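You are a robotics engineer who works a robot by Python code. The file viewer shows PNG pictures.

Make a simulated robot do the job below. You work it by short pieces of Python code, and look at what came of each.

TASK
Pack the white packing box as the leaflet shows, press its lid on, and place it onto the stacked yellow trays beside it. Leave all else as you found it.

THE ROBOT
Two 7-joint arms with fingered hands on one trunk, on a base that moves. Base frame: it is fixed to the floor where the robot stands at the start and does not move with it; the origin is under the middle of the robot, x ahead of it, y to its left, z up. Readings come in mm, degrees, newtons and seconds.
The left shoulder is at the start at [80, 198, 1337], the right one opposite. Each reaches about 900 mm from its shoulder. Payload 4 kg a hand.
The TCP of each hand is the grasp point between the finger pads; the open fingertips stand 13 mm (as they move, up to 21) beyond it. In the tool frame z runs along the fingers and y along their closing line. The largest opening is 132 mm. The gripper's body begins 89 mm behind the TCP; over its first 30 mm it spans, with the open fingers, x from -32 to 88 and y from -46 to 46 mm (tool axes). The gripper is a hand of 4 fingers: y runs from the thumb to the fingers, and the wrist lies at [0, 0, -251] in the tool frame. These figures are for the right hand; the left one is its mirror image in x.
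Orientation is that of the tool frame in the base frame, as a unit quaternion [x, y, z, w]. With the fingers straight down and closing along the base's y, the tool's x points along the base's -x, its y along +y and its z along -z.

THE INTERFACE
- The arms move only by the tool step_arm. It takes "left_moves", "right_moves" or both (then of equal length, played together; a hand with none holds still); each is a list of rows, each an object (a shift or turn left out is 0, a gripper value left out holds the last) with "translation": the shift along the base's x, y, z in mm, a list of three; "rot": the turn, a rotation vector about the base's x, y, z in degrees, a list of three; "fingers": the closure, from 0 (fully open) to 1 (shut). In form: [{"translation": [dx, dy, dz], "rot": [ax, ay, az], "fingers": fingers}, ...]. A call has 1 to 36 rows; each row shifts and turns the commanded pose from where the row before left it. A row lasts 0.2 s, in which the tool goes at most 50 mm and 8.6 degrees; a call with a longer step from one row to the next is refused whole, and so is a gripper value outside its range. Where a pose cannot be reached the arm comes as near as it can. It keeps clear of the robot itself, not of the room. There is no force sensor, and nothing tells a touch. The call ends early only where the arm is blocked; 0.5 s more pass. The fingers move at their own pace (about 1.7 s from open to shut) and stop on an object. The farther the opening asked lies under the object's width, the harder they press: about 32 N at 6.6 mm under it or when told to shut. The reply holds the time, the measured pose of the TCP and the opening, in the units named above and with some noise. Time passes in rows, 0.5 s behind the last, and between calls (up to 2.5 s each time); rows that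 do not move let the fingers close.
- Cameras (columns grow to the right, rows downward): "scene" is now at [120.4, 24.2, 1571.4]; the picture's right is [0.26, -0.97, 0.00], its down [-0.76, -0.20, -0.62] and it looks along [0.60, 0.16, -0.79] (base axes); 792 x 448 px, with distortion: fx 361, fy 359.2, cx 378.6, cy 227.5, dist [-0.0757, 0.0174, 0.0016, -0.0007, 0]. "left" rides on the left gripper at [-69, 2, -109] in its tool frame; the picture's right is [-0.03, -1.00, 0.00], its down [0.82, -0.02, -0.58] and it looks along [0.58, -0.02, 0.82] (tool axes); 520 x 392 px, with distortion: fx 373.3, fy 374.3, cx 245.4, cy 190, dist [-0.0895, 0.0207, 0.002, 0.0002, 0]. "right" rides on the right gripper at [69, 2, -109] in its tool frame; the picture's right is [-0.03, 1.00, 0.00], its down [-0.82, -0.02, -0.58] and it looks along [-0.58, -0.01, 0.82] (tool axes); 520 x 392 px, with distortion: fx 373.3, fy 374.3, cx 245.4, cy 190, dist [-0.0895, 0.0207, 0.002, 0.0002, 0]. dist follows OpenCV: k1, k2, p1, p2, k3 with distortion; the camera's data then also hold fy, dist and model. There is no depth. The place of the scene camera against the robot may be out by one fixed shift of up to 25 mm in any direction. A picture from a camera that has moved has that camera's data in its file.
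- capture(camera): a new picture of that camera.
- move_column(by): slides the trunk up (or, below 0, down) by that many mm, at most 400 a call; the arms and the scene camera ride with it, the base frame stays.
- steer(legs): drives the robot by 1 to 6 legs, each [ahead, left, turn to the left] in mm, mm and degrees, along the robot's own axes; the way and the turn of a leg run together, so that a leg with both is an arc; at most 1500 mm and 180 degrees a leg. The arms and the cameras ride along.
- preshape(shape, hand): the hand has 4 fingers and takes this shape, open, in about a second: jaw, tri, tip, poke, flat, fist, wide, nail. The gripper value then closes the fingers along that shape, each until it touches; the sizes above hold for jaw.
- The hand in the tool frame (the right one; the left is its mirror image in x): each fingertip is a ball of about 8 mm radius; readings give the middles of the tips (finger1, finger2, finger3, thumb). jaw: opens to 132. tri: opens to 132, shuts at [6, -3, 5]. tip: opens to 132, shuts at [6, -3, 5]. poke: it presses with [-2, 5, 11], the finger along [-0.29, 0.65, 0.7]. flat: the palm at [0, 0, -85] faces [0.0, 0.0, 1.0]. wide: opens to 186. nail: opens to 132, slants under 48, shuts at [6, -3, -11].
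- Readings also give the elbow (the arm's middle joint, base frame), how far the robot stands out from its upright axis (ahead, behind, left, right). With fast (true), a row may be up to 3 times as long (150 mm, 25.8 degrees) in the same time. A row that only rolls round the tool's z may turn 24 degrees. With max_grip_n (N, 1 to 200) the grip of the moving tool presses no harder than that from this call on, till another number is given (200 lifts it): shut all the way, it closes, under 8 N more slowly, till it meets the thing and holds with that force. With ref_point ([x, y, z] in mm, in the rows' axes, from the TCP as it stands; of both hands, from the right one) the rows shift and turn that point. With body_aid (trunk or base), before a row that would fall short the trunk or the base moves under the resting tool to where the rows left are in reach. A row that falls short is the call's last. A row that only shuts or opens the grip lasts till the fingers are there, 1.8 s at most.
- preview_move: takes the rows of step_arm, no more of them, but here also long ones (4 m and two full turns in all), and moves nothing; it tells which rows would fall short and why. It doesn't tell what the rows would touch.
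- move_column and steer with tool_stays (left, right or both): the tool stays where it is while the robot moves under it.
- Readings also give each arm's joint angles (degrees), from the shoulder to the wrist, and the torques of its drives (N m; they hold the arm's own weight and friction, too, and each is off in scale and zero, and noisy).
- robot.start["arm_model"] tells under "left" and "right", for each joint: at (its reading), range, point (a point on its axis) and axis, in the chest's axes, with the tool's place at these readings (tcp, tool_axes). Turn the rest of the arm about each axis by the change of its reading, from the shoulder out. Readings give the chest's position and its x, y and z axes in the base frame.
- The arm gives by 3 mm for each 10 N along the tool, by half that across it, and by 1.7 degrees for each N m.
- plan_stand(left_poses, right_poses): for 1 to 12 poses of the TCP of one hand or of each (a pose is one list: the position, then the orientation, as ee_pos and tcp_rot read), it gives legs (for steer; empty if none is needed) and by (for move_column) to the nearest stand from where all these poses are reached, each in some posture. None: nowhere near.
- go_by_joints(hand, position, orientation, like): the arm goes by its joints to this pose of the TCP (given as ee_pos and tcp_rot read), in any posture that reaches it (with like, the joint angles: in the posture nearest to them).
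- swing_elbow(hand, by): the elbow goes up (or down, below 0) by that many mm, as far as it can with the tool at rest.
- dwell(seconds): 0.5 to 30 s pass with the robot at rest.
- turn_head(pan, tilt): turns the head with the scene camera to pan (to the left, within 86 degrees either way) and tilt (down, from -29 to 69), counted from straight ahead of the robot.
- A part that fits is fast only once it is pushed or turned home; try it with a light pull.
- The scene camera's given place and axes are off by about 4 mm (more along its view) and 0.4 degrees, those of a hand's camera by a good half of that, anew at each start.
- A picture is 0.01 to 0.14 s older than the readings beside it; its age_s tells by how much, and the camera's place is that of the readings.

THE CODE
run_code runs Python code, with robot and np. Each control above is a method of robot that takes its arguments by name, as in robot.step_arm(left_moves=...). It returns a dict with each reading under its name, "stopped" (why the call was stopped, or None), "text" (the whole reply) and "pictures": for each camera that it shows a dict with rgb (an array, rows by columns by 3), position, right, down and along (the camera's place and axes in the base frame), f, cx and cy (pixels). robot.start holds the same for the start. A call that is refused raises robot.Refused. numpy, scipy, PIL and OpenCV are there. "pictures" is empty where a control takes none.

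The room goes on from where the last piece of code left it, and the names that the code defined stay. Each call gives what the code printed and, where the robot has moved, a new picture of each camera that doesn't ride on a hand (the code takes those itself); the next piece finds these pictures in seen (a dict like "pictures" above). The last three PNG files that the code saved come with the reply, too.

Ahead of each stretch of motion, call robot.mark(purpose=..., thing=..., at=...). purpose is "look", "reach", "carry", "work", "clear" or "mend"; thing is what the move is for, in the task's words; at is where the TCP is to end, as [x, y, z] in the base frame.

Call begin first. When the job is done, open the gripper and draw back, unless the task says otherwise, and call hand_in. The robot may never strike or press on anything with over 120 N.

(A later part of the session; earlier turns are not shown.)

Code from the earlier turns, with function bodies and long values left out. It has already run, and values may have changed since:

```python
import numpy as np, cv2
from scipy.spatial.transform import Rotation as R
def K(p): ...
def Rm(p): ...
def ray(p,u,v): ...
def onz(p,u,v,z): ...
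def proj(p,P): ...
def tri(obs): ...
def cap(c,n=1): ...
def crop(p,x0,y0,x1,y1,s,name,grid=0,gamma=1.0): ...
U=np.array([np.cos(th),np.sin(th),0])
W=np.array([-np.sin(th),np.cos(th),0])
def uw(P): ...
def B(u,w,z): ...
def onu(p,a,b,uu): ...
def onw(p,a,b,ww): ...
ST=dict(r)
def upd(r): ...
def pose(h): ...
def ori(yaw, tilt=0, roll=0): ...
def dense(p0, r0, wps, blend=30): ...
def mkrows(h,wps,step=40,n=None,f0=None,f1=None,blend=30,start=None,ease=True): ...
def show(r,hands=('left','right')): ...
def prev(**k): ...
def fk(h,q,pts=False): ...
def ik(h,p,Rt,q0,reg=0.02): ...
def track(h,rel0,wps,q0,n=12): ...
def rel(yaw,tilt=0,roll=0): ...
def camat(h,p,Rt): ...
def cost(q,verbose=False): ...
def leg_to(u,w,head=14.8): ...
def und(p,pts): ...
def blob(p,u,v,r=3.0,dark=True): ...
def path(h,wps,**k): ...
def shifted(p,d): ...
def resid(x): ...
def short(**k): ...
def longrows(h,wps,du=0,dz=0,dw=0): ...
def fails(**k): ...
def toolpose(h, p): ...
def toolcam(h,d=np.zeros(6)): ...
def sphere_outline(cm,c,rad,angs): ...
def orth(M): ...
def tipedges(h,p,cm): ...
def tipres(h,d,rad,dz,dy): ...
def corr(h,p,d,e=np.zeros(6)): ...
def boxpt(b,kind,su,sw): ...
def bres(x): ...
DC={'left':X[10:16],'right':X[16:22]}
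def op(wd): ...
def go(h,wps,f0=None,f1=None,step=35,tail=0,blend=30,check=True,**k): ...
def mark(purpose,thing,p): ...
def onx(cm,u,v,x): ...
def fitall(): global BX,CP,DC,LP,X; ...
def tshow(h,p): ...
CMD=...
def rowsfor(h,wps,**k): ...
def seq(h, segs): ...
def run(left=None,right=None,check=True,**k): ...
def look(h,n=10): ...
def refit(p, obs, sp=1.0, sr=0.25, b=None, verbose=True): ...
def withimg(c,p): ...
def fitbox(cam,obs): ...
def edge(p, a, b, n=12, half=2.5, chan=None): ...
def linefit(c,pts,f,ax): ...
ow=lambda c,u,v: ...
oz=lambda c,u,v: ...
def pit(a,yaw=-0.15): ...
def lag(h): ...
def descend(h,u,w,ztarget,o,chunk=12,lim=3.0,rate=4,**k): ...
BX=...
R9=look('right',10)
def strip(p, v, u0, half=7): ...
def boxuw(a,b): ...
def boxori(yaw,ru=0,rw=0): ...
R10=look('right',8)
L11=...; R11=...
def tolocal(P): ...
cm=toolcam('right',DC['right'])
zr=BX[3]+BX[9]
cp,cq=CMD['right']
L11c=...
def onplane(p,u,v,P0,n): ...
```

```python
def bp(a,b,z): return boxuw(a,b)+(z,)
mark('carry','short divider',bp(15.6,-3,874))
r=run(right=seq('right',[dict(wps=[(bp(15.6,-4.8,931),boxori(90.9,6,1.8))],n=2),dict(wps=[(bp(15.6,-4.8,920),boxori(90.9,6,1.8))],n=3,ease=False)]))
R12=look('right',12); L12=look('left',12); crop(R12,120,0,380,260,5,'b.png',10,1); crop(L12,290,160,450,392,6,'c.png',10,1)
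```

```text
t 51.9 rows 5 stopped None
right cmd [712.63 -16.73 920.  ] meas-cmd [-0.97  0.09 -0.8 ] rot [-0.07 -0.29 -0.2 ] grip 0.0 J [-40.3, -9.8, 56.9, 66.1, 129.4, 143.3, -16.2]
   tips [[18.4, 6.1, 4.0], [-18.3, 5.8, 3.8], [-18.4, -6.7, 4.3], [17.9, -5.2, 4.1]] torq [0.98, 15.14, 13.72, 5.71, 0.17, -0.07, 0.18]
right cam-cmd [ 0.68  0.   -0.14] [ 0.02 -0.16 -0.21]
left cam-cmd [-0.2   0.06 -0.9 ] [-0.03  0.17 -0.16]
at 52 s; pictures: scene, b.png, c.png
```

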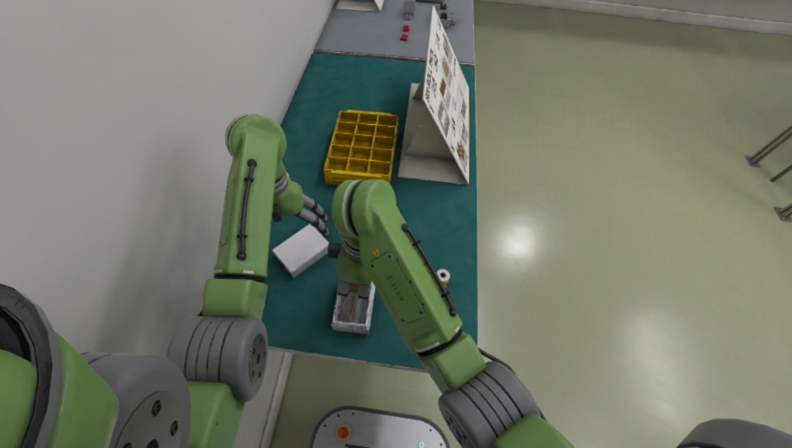

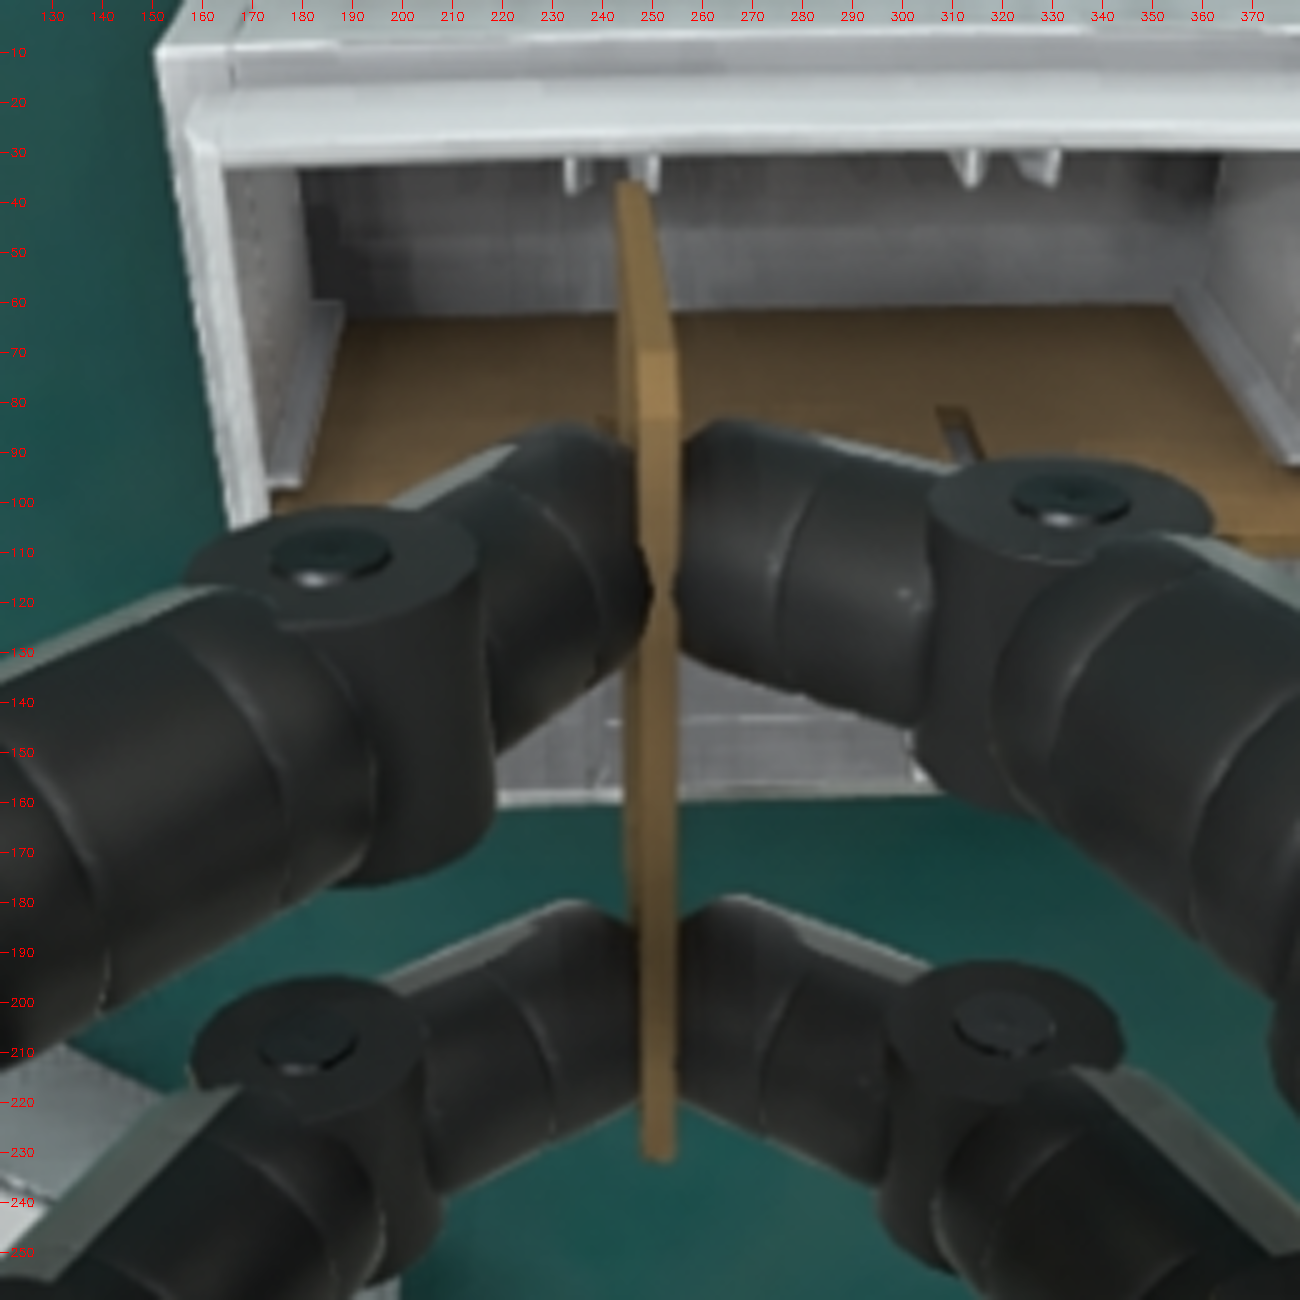

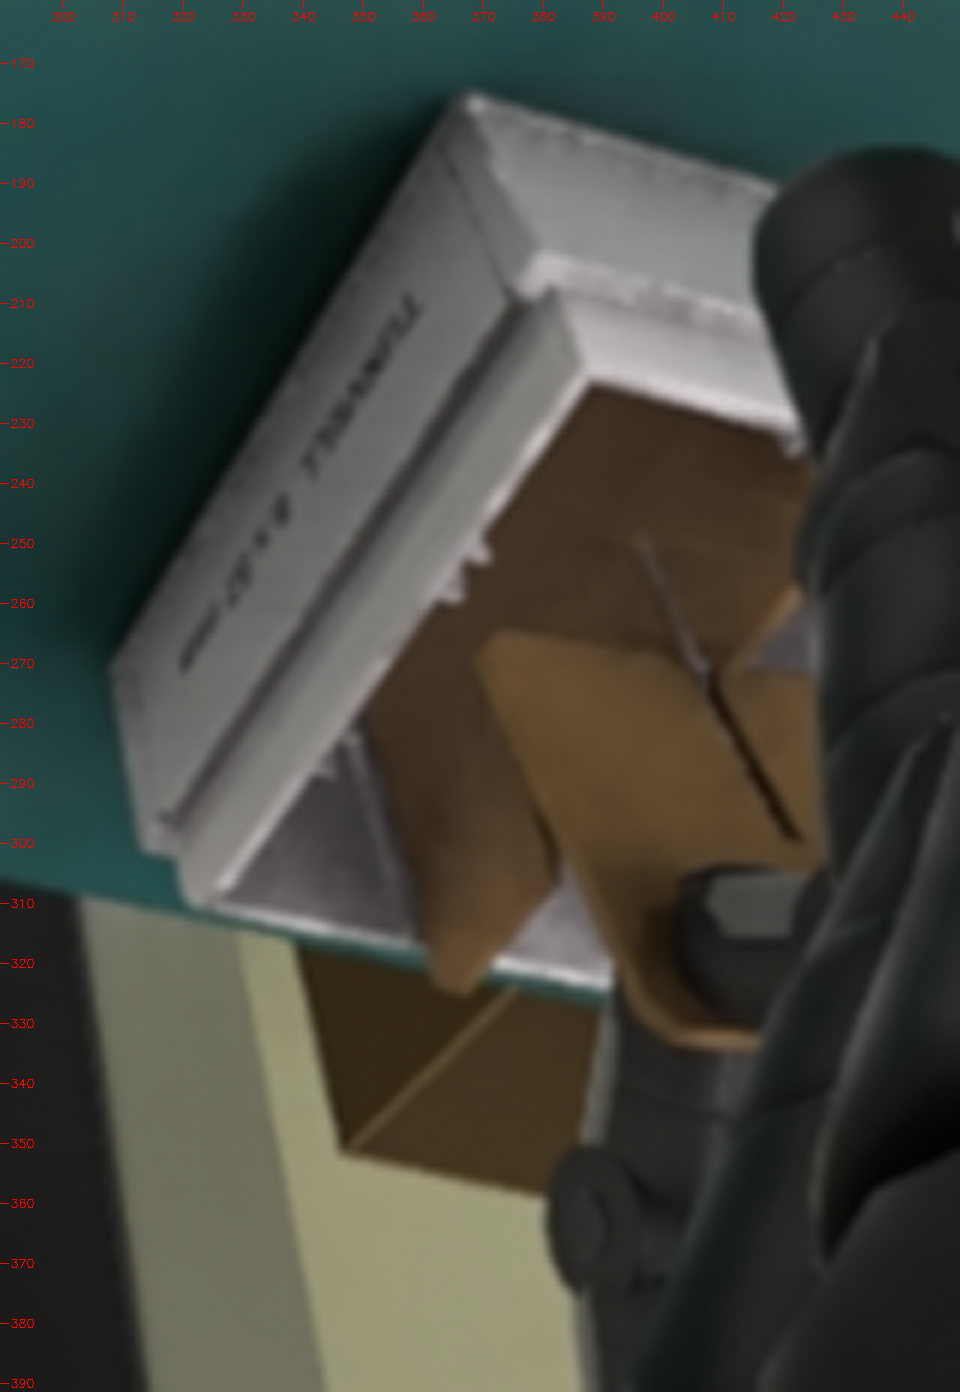

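```python
print('box (cmd frame, local)',[tolocal(onz(R12,u,v,zr)) for u,v in [(163.5,32.5),(233.5,30.3),(249.7,30),(313.5,29),(330.3,28.8),(239,157)]])
cp,cq=CMD['right']; print('corner local',tolocal(cp+cq.apply([31,-0.36,47])),tolocal(cp+cq.apply([-31,-1.4,47])))
r=run(right=seq('right',[dict(wps=[(bp(17.0,-4.8,919),boxori(90.9,6,1.8))],n=1),[{'translation':[0,0,0]}],dict(wps=[(bp(17.0,-4.8,913),boxori(90.9,6,1.8))],n=2,ease=False)]))
R12=look('right',12); L12=look('left',12); crop(R12,120,0,380,260,5,'b.png',10,1); crop(L12,290,160,450,392,6,'c.png',10,1)
```

```text
box (cmd frame, local) [array([ 47.94, -31.84, 866.45]), array([ 19.71, -31.87, 866.45]), array([ 13.18, -31.85, 866.45]), array([-12.72, -31.91, 866.45]), array([-19.62, -31.96, 866.45]), array([ 18.79,  31.43, 866.45])]
corner local [ 14.92 -30.71 870.02] [ 15.09  30.96 876.49]
t 53.0 rows 4 stopped None
right cmd [714.03 -16.7  913.  ] meas-cmd [0.82 0.76 0.1 ] rot [-0.07 -0.29 -0.2 ] grip 0.0 J [-40.2, -9.1, 55.4, 66.2, 130.6, 141.9, -15.3]
   tips [[18.4, 6.1, 4.0], [-18.3, 5.8, 3.8], [-18.4, -6.7, 4.3], [17.9, -5.2, 4.1]] torq [1.38, 15.45, 13.24, 5.83, 0.02, -0.04, 0.19]
right cam-cmd [0.62 1.2  0.49] [-0.02 -0.24 -0.16]
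left cam-cmd [-0.2   0.06 -0.9 ] [-0.03  0.17 -0.16]
at 53 s; pictures: scene, b.png, c.png
```

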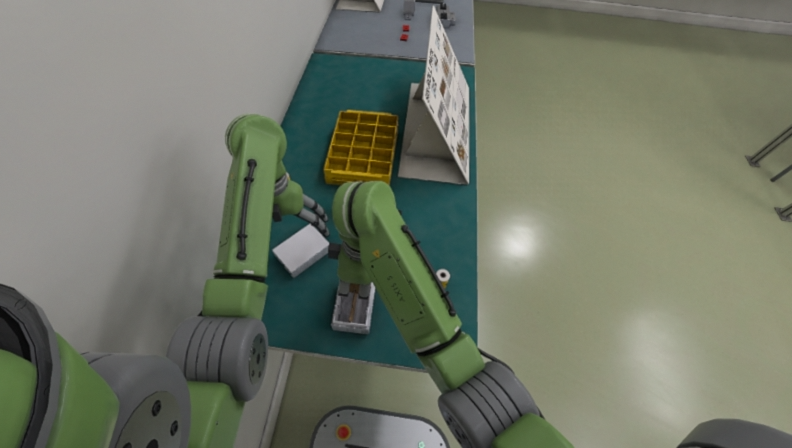

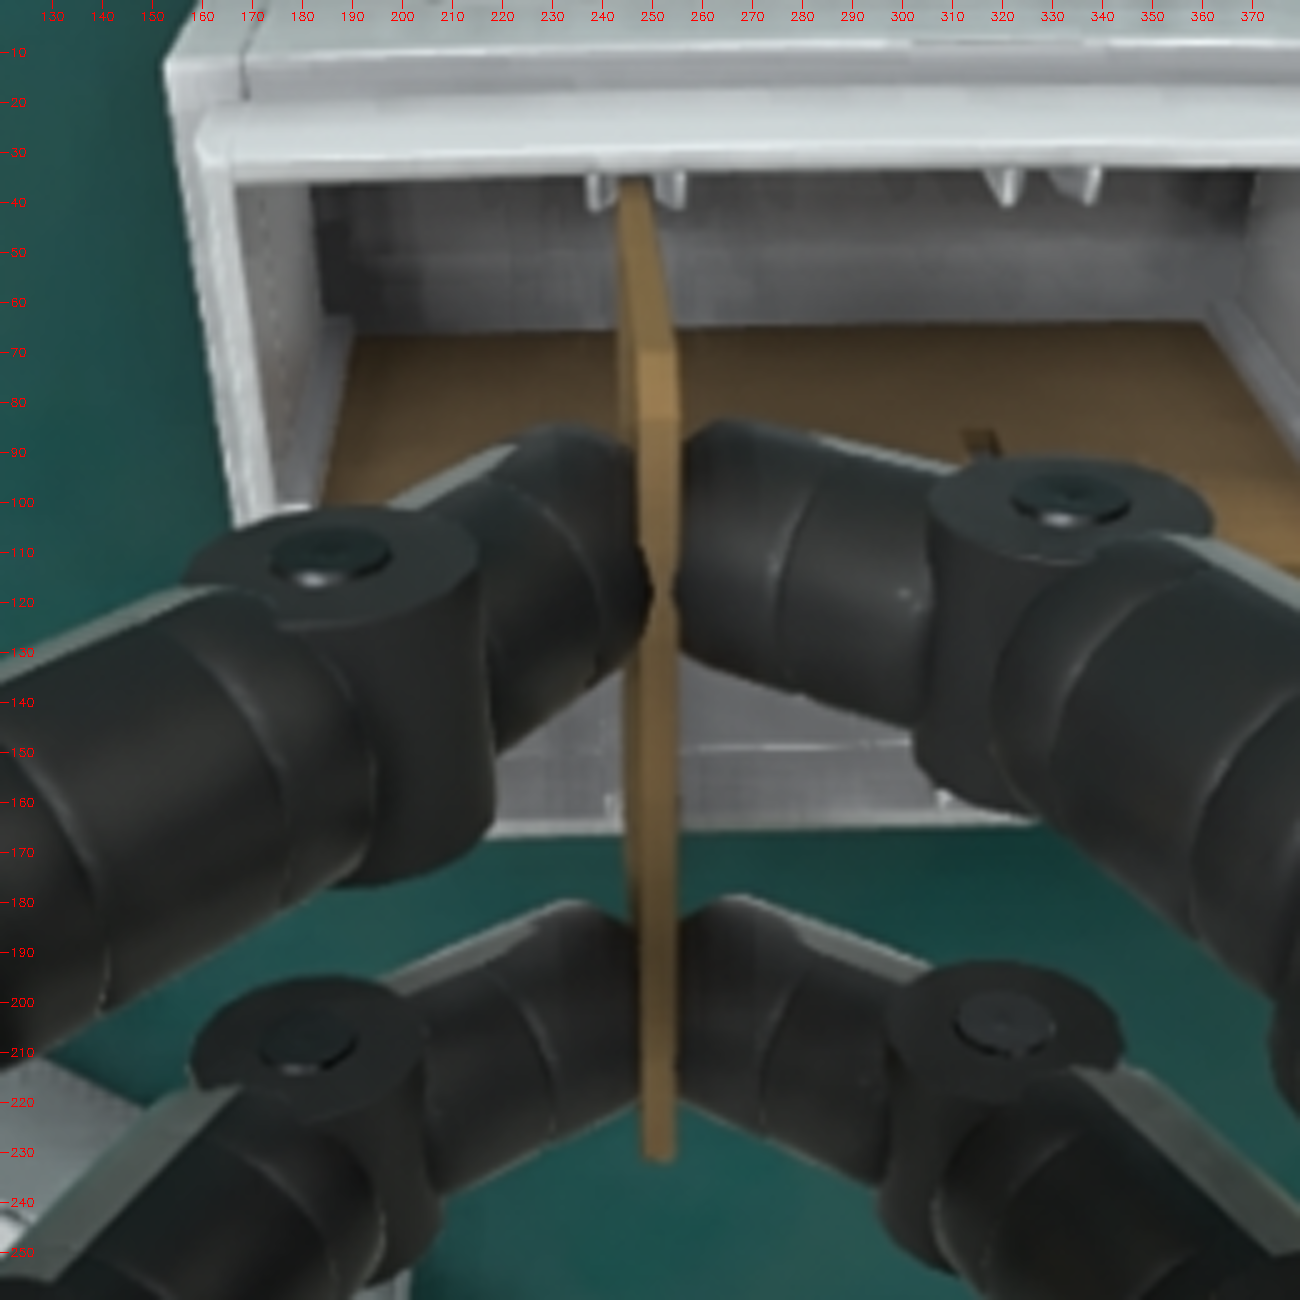

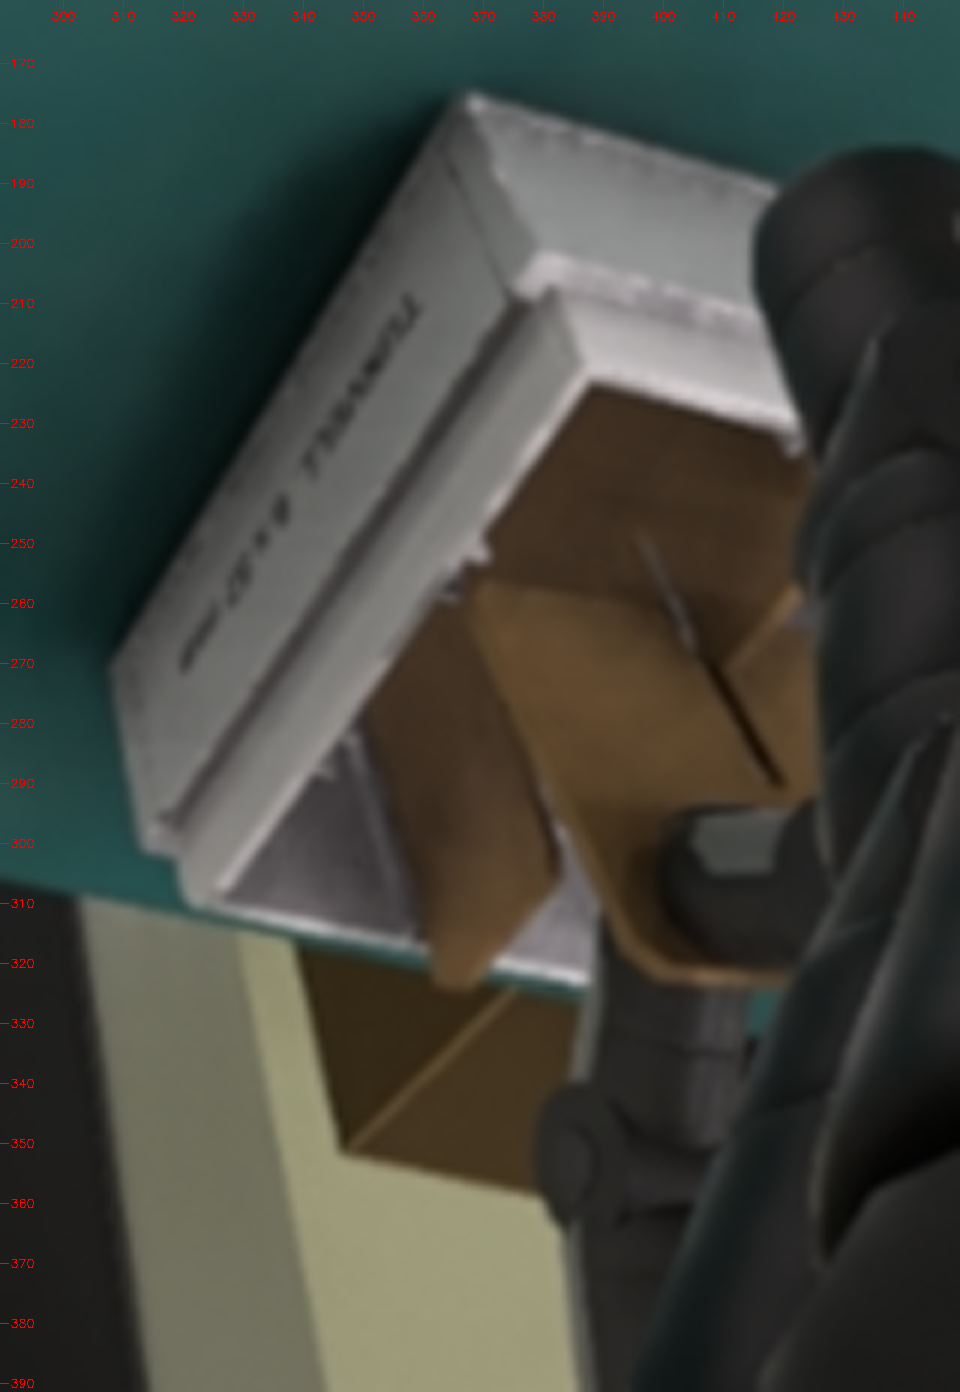

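```python
r=run(right=seq('right',[dict(wps=[(bp(17.1,-6.7,913),boxori(90.9,6,1.8))],n=1),dict(wps=[(bp(17.1,-4.7,911.3),boxori(90.9,3,1.8))],n=2),dict(wps=[(bp(17.1,-2.4,908),boxori(90.9,0,1.8))],n=2),dict(wps=[(bp(17.1,-2.0,905),boxori(90.9,0,1.8))],n=1)]))
R12=look('right',12); L12=look('left',12); crop(R12,120,0,380,260,4,'b.png',10,1); crop(L12,290,160,450,392,5,'c.png',10,1)
```

```text
t 54.7 rows 6 stopped None
right cmd [714.06 -13.89 905.  ] meas-cmd [0.65 0.58 1.2 ] rot [0.26 0.13 0.04] grip 0.0 J [-43.0, -5.5, 55.5, 59.6, 124.5, 143.9, -15.9]
   tips [[18.4, 6.1, 4.0], [-18.3, 5.8, 3.8], [-18.4, -6.7, 4.3], [17.9, -5.2, 4.1]] torq [1.48, 16.95, 13.45, 5.44, 0.04, -0.19, 0.18]
right cam-cmd [0.37 0.07 1.29] [0.13 0.02 0.05]
left cam-cmd [-0.2   0.06 -0.9 ] [-0.03  0.17 -0.17]
at 55 s; pictures: scene, b.png, c.png
```

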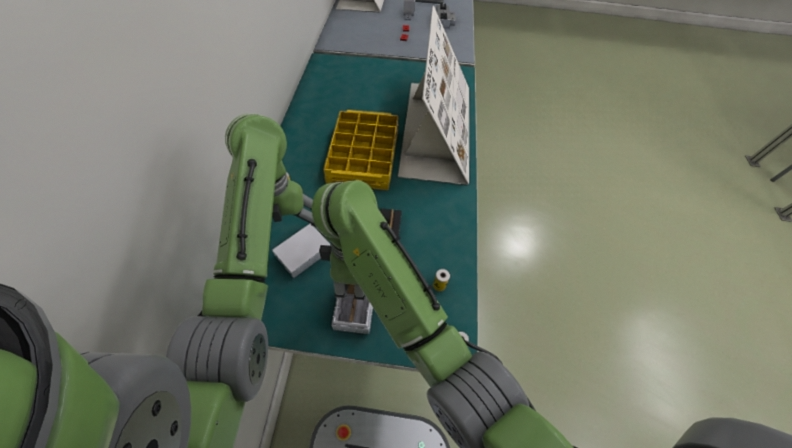

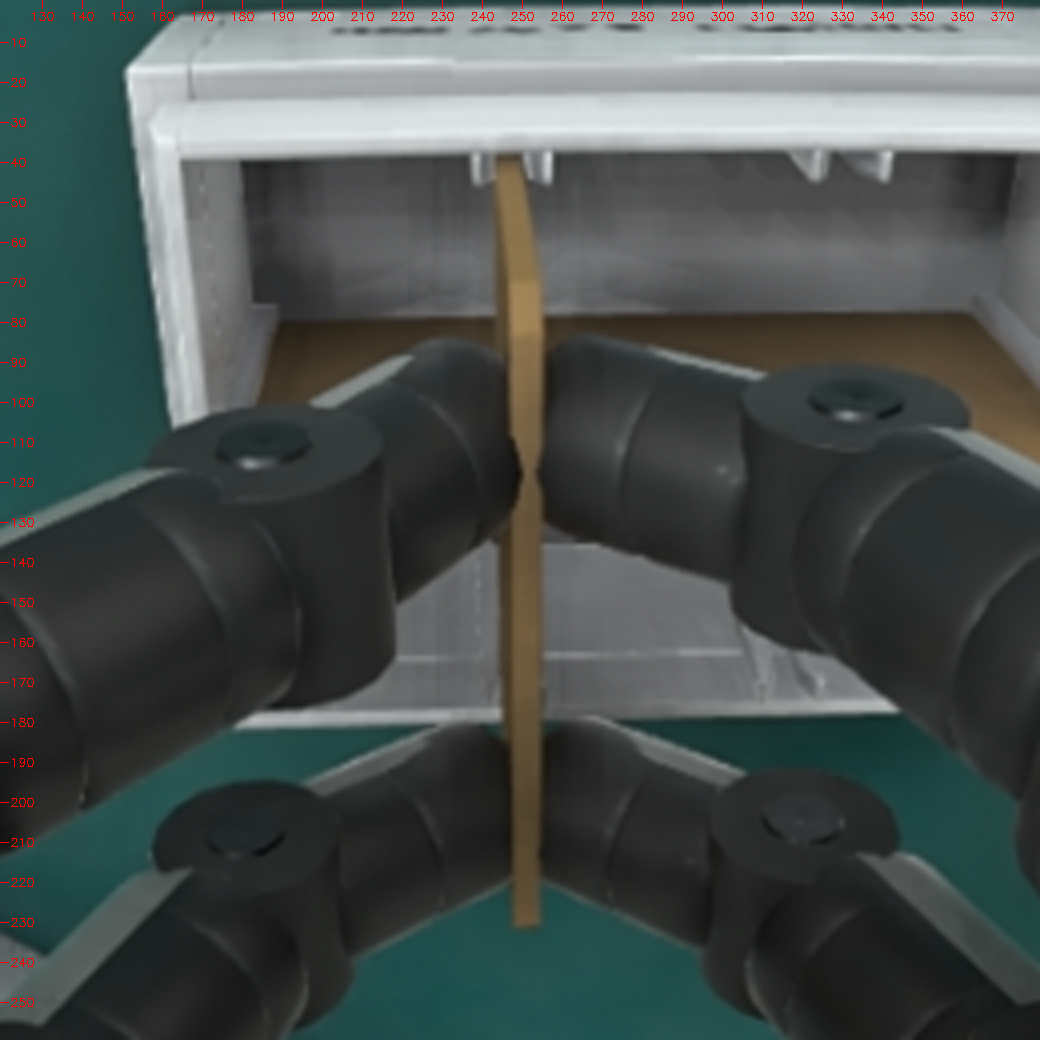

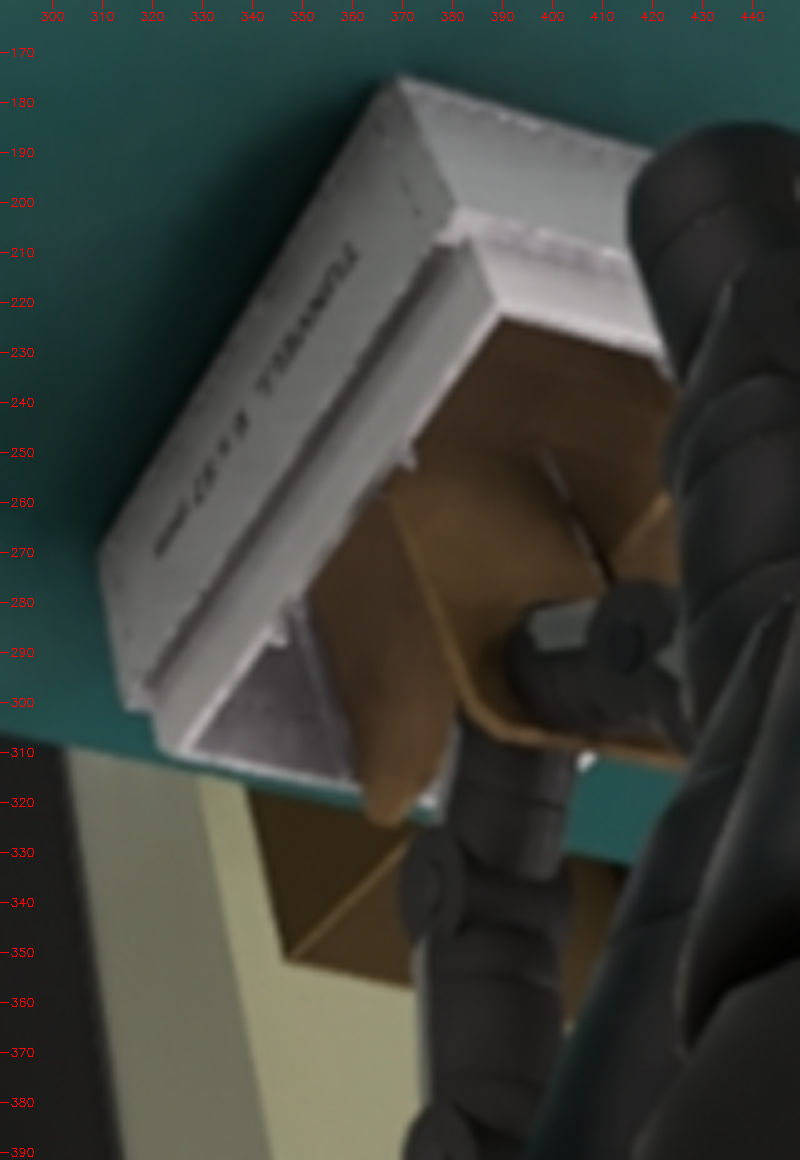

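```python
o=boxori(90.9,0,1.6); u_,w_=boxuw(17.1,-2.0)
ok=descend('right',u_,w_,895,o,chunk=10) and descend('right',u_,w_,879,o,chunk=16)
if ok:
    mark('work','short divider',(u_,w_,875))
    r=run(right=seq('right',[dict(wps=[((u_,w_,870.5),o)],n=3,ease=False)]))
R12=look('right',8); L12=look('left',12); crop(R12,0,0,520,392,2,'b.png',50,1); crop(L12,290,160,450,392,5,'c.png',10,1)
```

```text
t 55.3 rows 2 stopped None
right cmd [714.06 -13.89 895.  ] meas-cmd [ 0.09  2.39 -1.  ] rot [ 0.11 -0.22  0.04] grip 0.0 J [-43.3, -5.1, 53.1, 60.8, 126.1, 141.4, -13.8]
   tips [[18.4, 6.1, 4.0], [-18.3, 5.8, 3.8], [-18.4, -6.7, 4.3], [17.9, -5.2, 4.1]] torq [0.75, 16.49, 13.6, 5.62, 0.15, -0.11, 0.21]
t 56.5 rows 4 stopped None
right cmd [714.06 -13.89 879.  ] meas-cmd [-0.52  2.03  1.9 ] rot [ 0.2  -0.15  0.04] grip 0.0 J [-43.2, -4.7, 50.1, 61.8, 128.4, 138.2, -11.5]
   tips [[18.4, 6.1, 4.0], [-18.3, 5.8, 3.8], [-18.4, -6.7, 4.3], [17.9, -5.2, 4.1]] torq [0.69, 16.82, 12.87, 5.41, 0.17, 0.14, 0.21]
t 57.2 rows 3 stopped None
right cmd [714.06 -13.89 870.5 ] meas-cmd [1.57 2.51 2.4 ] rot [ 0.18 -0.31  0.04] grip 0.0 J [-43.3, -3.9, 48.4, 61.8, 129.6, 136.4, -10.2]
   tips [[18.4, 6.1, 4.0], [-18.3, 5.8, 3.8], [-18.4, -6.7, 4.3], [17.9, -5.2, 4.1]] torq [0.87, 14.96, 11.88, 4.56, 0.14, -0.39, 0.19]
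right cam-cmd [1.16 3.17 2.4 ] [ 0.16 -0.24  0.  ]
left cam-cmd [-0.48  0.05 -0.62] [-0.02  0.15 -0.16]
at 57 s; pictures: scene, b.png, c.png
```

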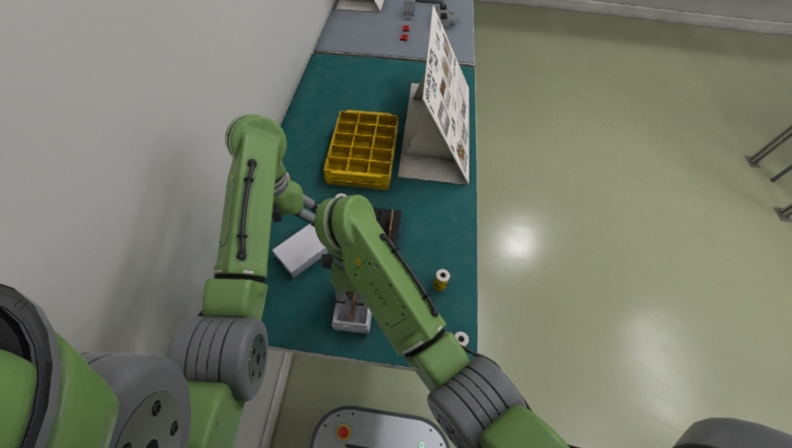

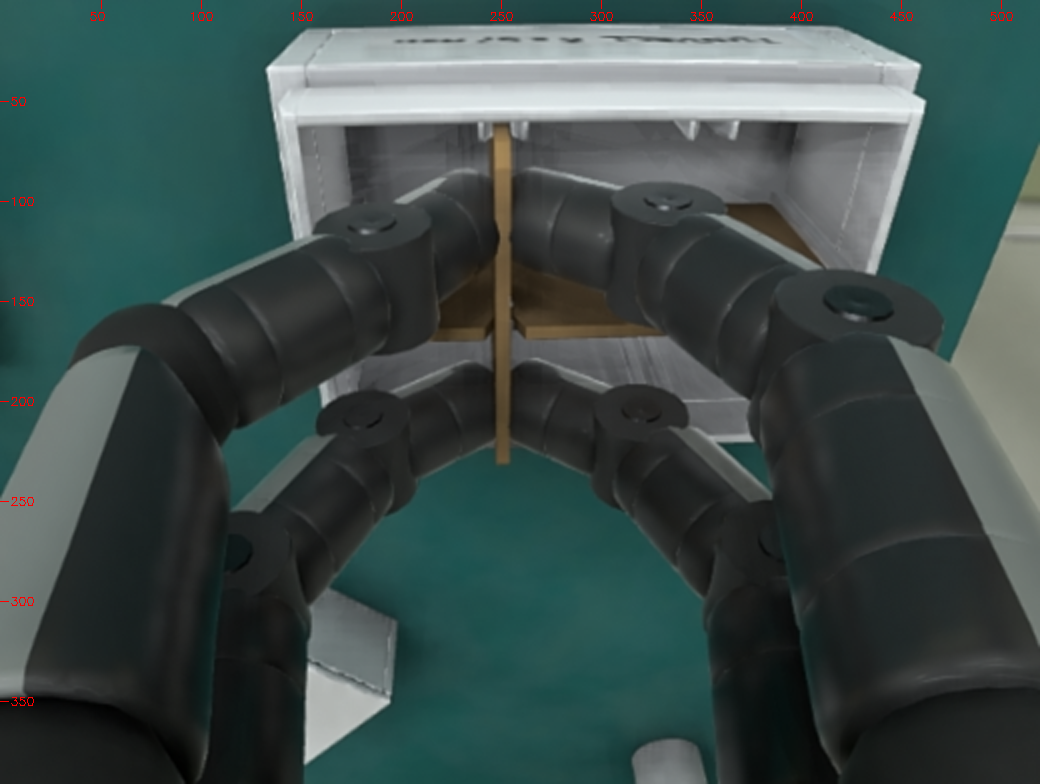

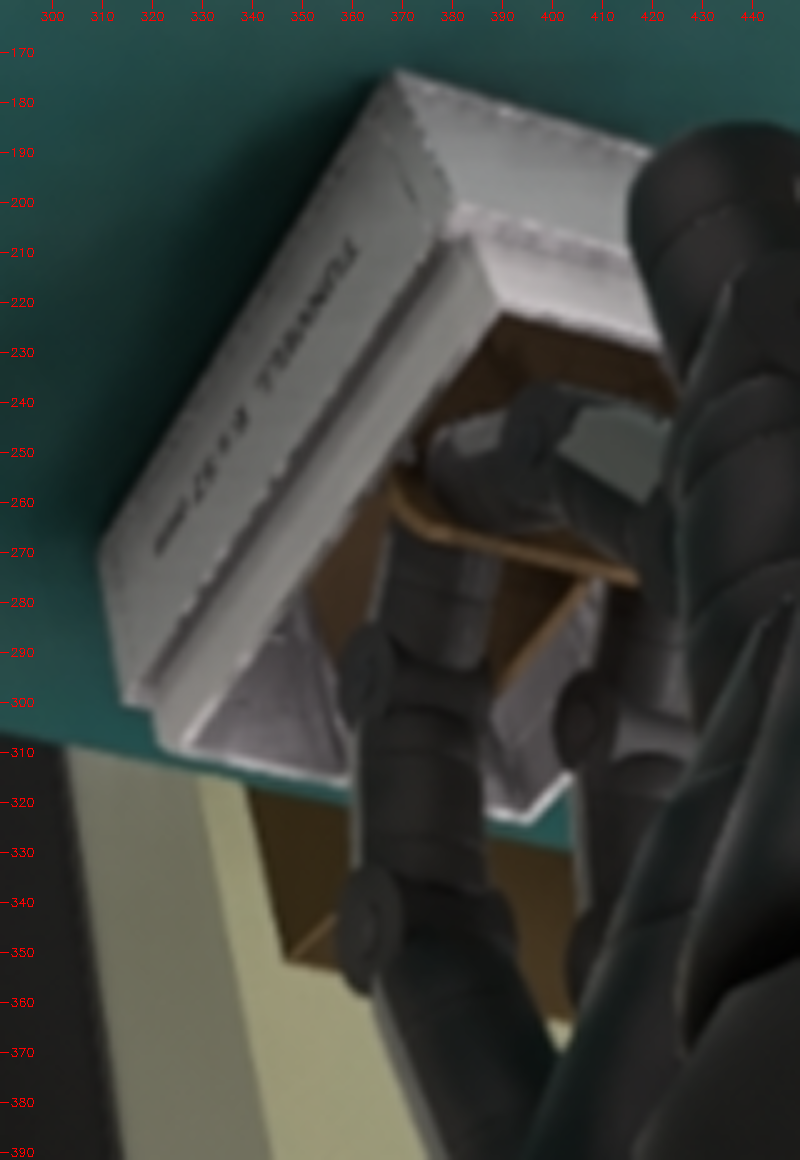

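```python
r=run(right=seq('right',[dict(wps=[((u_,w_+.5,867.5),o)],n=1)]))
mark('clear','short divider',(u_,w_,900))
r=run(right=seq('right',[dict(wps=[((u_,w_+1,872.5),o)],n=1),[{'fingers':op(16)}],dict(wps=[((u_,w_+1,893),o)],n=2,ease=False)]))
R13=look('right',12)
mark('reach','second short divider',(902,-65,897))
r=run(right=seq('right',[dict(wps=[((u_+8,w_,915),o),((885,-62,915),ori(6)),((902,-65,897),ori(0.2))],step=42,f1=op(28),blend=25)]))
R14=look('right',10); L13=look('left',12)
crop(R13,100,0,460,260,3,'a.png',20,1); crop(R14,0,0,520,392,2,'b.png',50,.8); crop(L13,290,160,450,392,5,'c.png',10,1)
print([uw(onz(R14,strip(R14,v,247),v,876)) for v in (75,110,150,190)])
```

```text
t 57.8 rows 1 stopped None
right cmd [714.06 -13.39 867.5 ] meas-cmd [1.84 2.25 5.1 ] rot [ 0.18 -0.31  0.04] grip 0.3 J [-43.2, -3.6, 48.1, 61.6, 129.8, 136.2, -10.1]
   tips [[18.4, 6.1, 4.0], [-18.3, 5.8, 3.8], [-18.4, -6.7, 4.3], [18.5, -5.4, 4.2]] torq [1.02, 13.39, 9.37, 2.96, -0.01, -0.72, 0.16]
t 59.9 rows 4 stopped None
right cmd [714.06 -12.89 893.  ] meas-cmd [2.63 2.37 1.9 ] rot [ 0.04 -0.13  0.11] grip 16.8 J [-43.3, -4.4, 52.2, 60.7, 126.2, 141.0, -13.5]
   tips [[18.0, 16.3, 5.5], [-18.2, 15.9, 4.5], [-18.3, -14.7, 3.6], [19.7, -15.8, 4.4]] torq [0.79, 16.89, 14.24, 4.96, -0.08, 0.02, 0.13]
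right cam-cmd [ 2.19  2.27 -0.24] [ 0.04 -0.21  0.03]
t 63.6 rows 16 stopped None
right cmd [902. -65. 897.] meas-cmd [1.05 1.93 2.2 ] rot [-0.23  0.03 -0.07] grip 28.2 J [-26.5, 33.8, 19.4, 48.3, 134.9, 126.7, 71.3]
   tips [[18.0, 21.7, 4.8], [-17.6, 21.9, 5.0], [-17.6, -22.5, 4.7], [19.8, -21.4, 5.0]] torq [0.77, 25.48, 13.99, 5.66, -0.02, -0.06, 0.1]
right cam-cmd [0.14 2.37 0.61] [-0.18 -0.01 -0.08]
left cam-cmd [-0.15  0.15 -0.81] [-0.03  0.15 -0.17]
[array([878.41, -66.66, 876.  ]), array([891.51, -66.73, 876.  ]), array([908.3 , -66.65, 876.  ]), array([927.49, -66.68, 876.  ])]
at 64 s; pictures: scene, a.png, b.png, c.png
```

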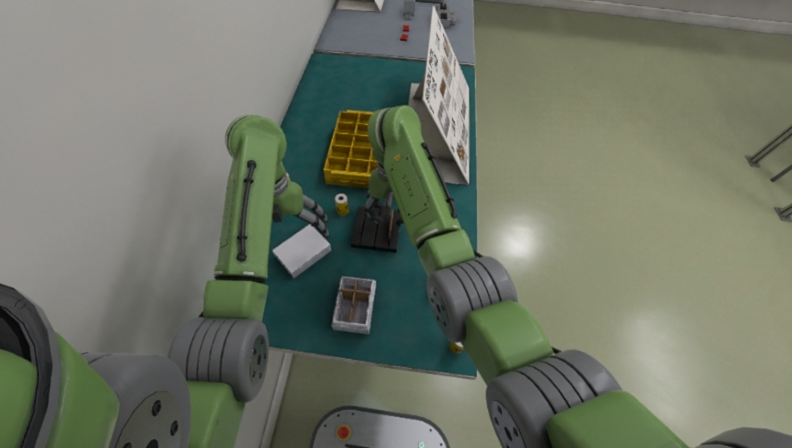

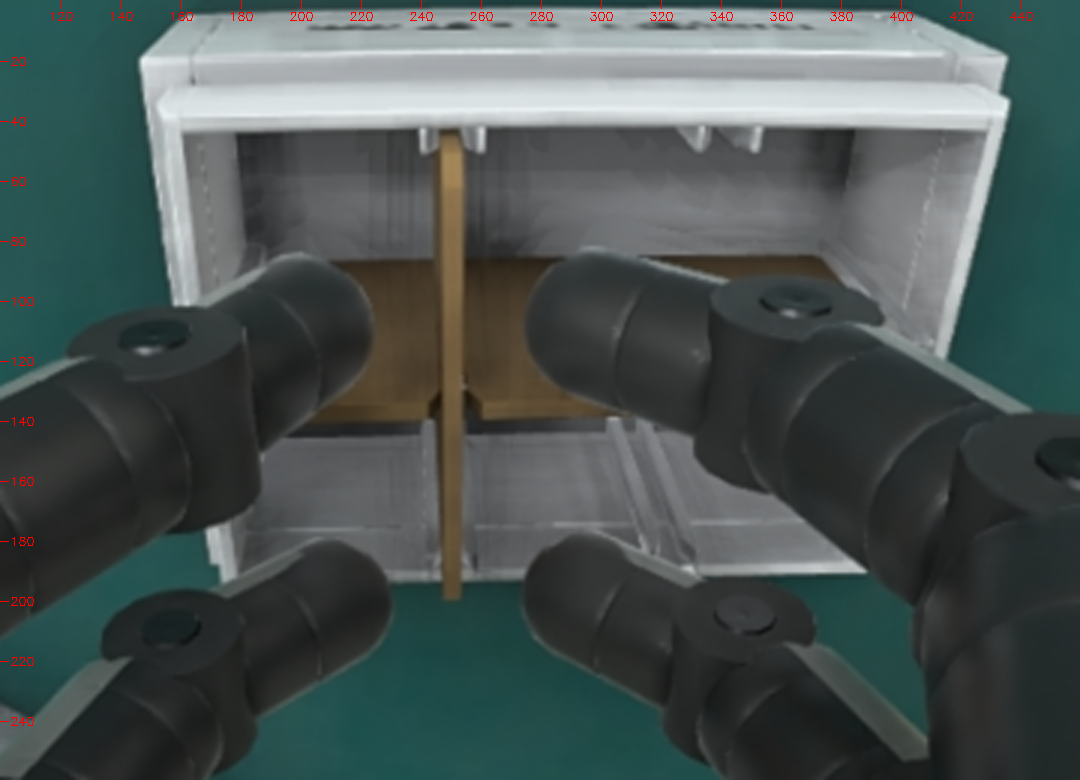

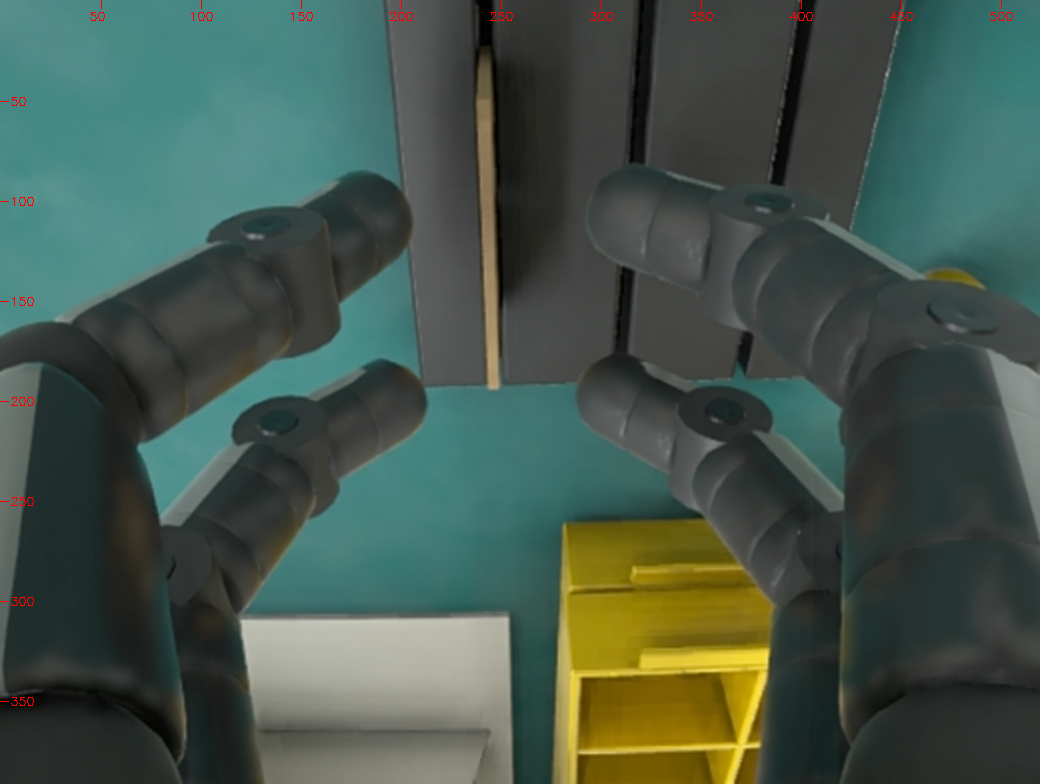

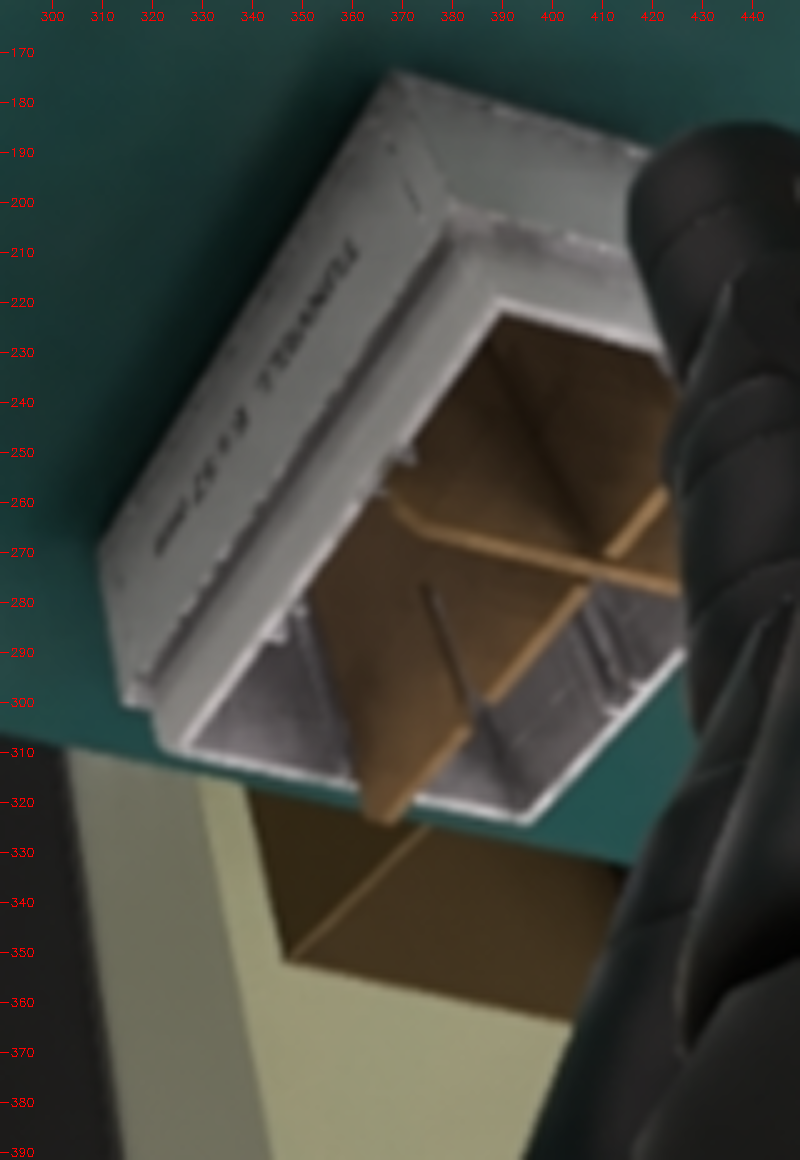

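```python
L13c=withimg(L11c,L13)
BX=fitbox(L13c,[('f',1,1,368.7,172.9),('s',1,1,380.5,199.5),('f',-1,1,308.9,268.9),('s',-1,1,314.5,300.1),('r',1,1,390.1,221.9),('r',-1,1,327.5,308.5),('r',-1,-1,394.5,321.9)])
print('R13 box',[tolocal(onz(R13,u,v,zr)) for u,v in [(159.5,43),(429.5,42),(177,189)]])
fe=uw(onz(R14,246,193.5,876)); print(fe)
off=np.array([0.8,1.8,0.6]); CMD['right']=(CMD['right'][0]+B(*off),CMD['right'][1])
g=(fe[0]-29.0+off[0],-66.7+off[1]-0.3,875.3); print(g)
mark('reach','second short divider',g)
r=run(right=seq('right',[dict(wps=[(g,ori(0.1))],step=7,f1=0.89),[{'fingers':1.0}]]))
if ST['right_grip_width']<4:
    hv=bp(-16.0,-4.0,932)
    mark('carry','second short divider',hv)
    r=run(right=seq('right',[dict(wps=[((g[0],g[1],940),ori(0.2)),((712,-25,946),boxori(82,5)),(hv,boxori(90.5,6))],step=34,blend=25)]))
    R15=look('right',12); crop(R15,90,0,350,260,5,'b.png',10,1)
```

```text
box [698.52 -12.8    1.4 ] res [-0.6  0.4  0.3  0.1  0.1  1.1 -0.3 -0.9  0.4 -0.6  0.2  0.  -0.1 -0.1]
R13 box [array([ 45.52, -34.46, 866.45]), array([-50.23, -33.81, 866.45]), array([ 46.4 ,  27.42, 866.45])]
[929.31 -66.73 876.  ]
(np.float64(901.1064725797991), np.float64(-65.2), 875.3)
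t 66.0 rows 7 stopped None
right cmd [901.11 -65.2  875.3 ] meas-cmd [-0.22 -0.2   0.1 ] rot [-0.24 -0.08  0.16] grip 0.0 J [-26.3, 33.9, 16.4, 48.1, 137.9, 121.7, 74.0]
   tips [[17.9, 6.9, 5.2], [-17.3, 7.3, 5.2], [-17.4, -7.8, 4.3], [19.1, -5.9, 4.7]] torq [0.68, 25.5, 13.41, 5.46, 0.09, -0.08, 0.21]
t 70.4 rows 20 stopped None
right cmd [682.62 -17.19 932.  ] meas-cmd [ 1.27  1.16 -0.5 ] rot [ 0.09  0.31 -0.08] grip 0.0 J [-43.4, -16.9, 62.2, 69.9, 127.6, 144.6, -14.0]
   tips [[18.1, 6.3, 4.7], [-18.4, 6.2, 3.8], [-17.8, -4.7, 4.1], [18.3, -4.8, 4.1]] torq [0.55, 14.19, 13.71, 4.92, -0.03, 0.1, 0.2]
right cam-cmd [ 0.43  0.14 -1.36] [ 0.23  0.37 -0.04]
at 70 s; pictures: scene, b.png
```

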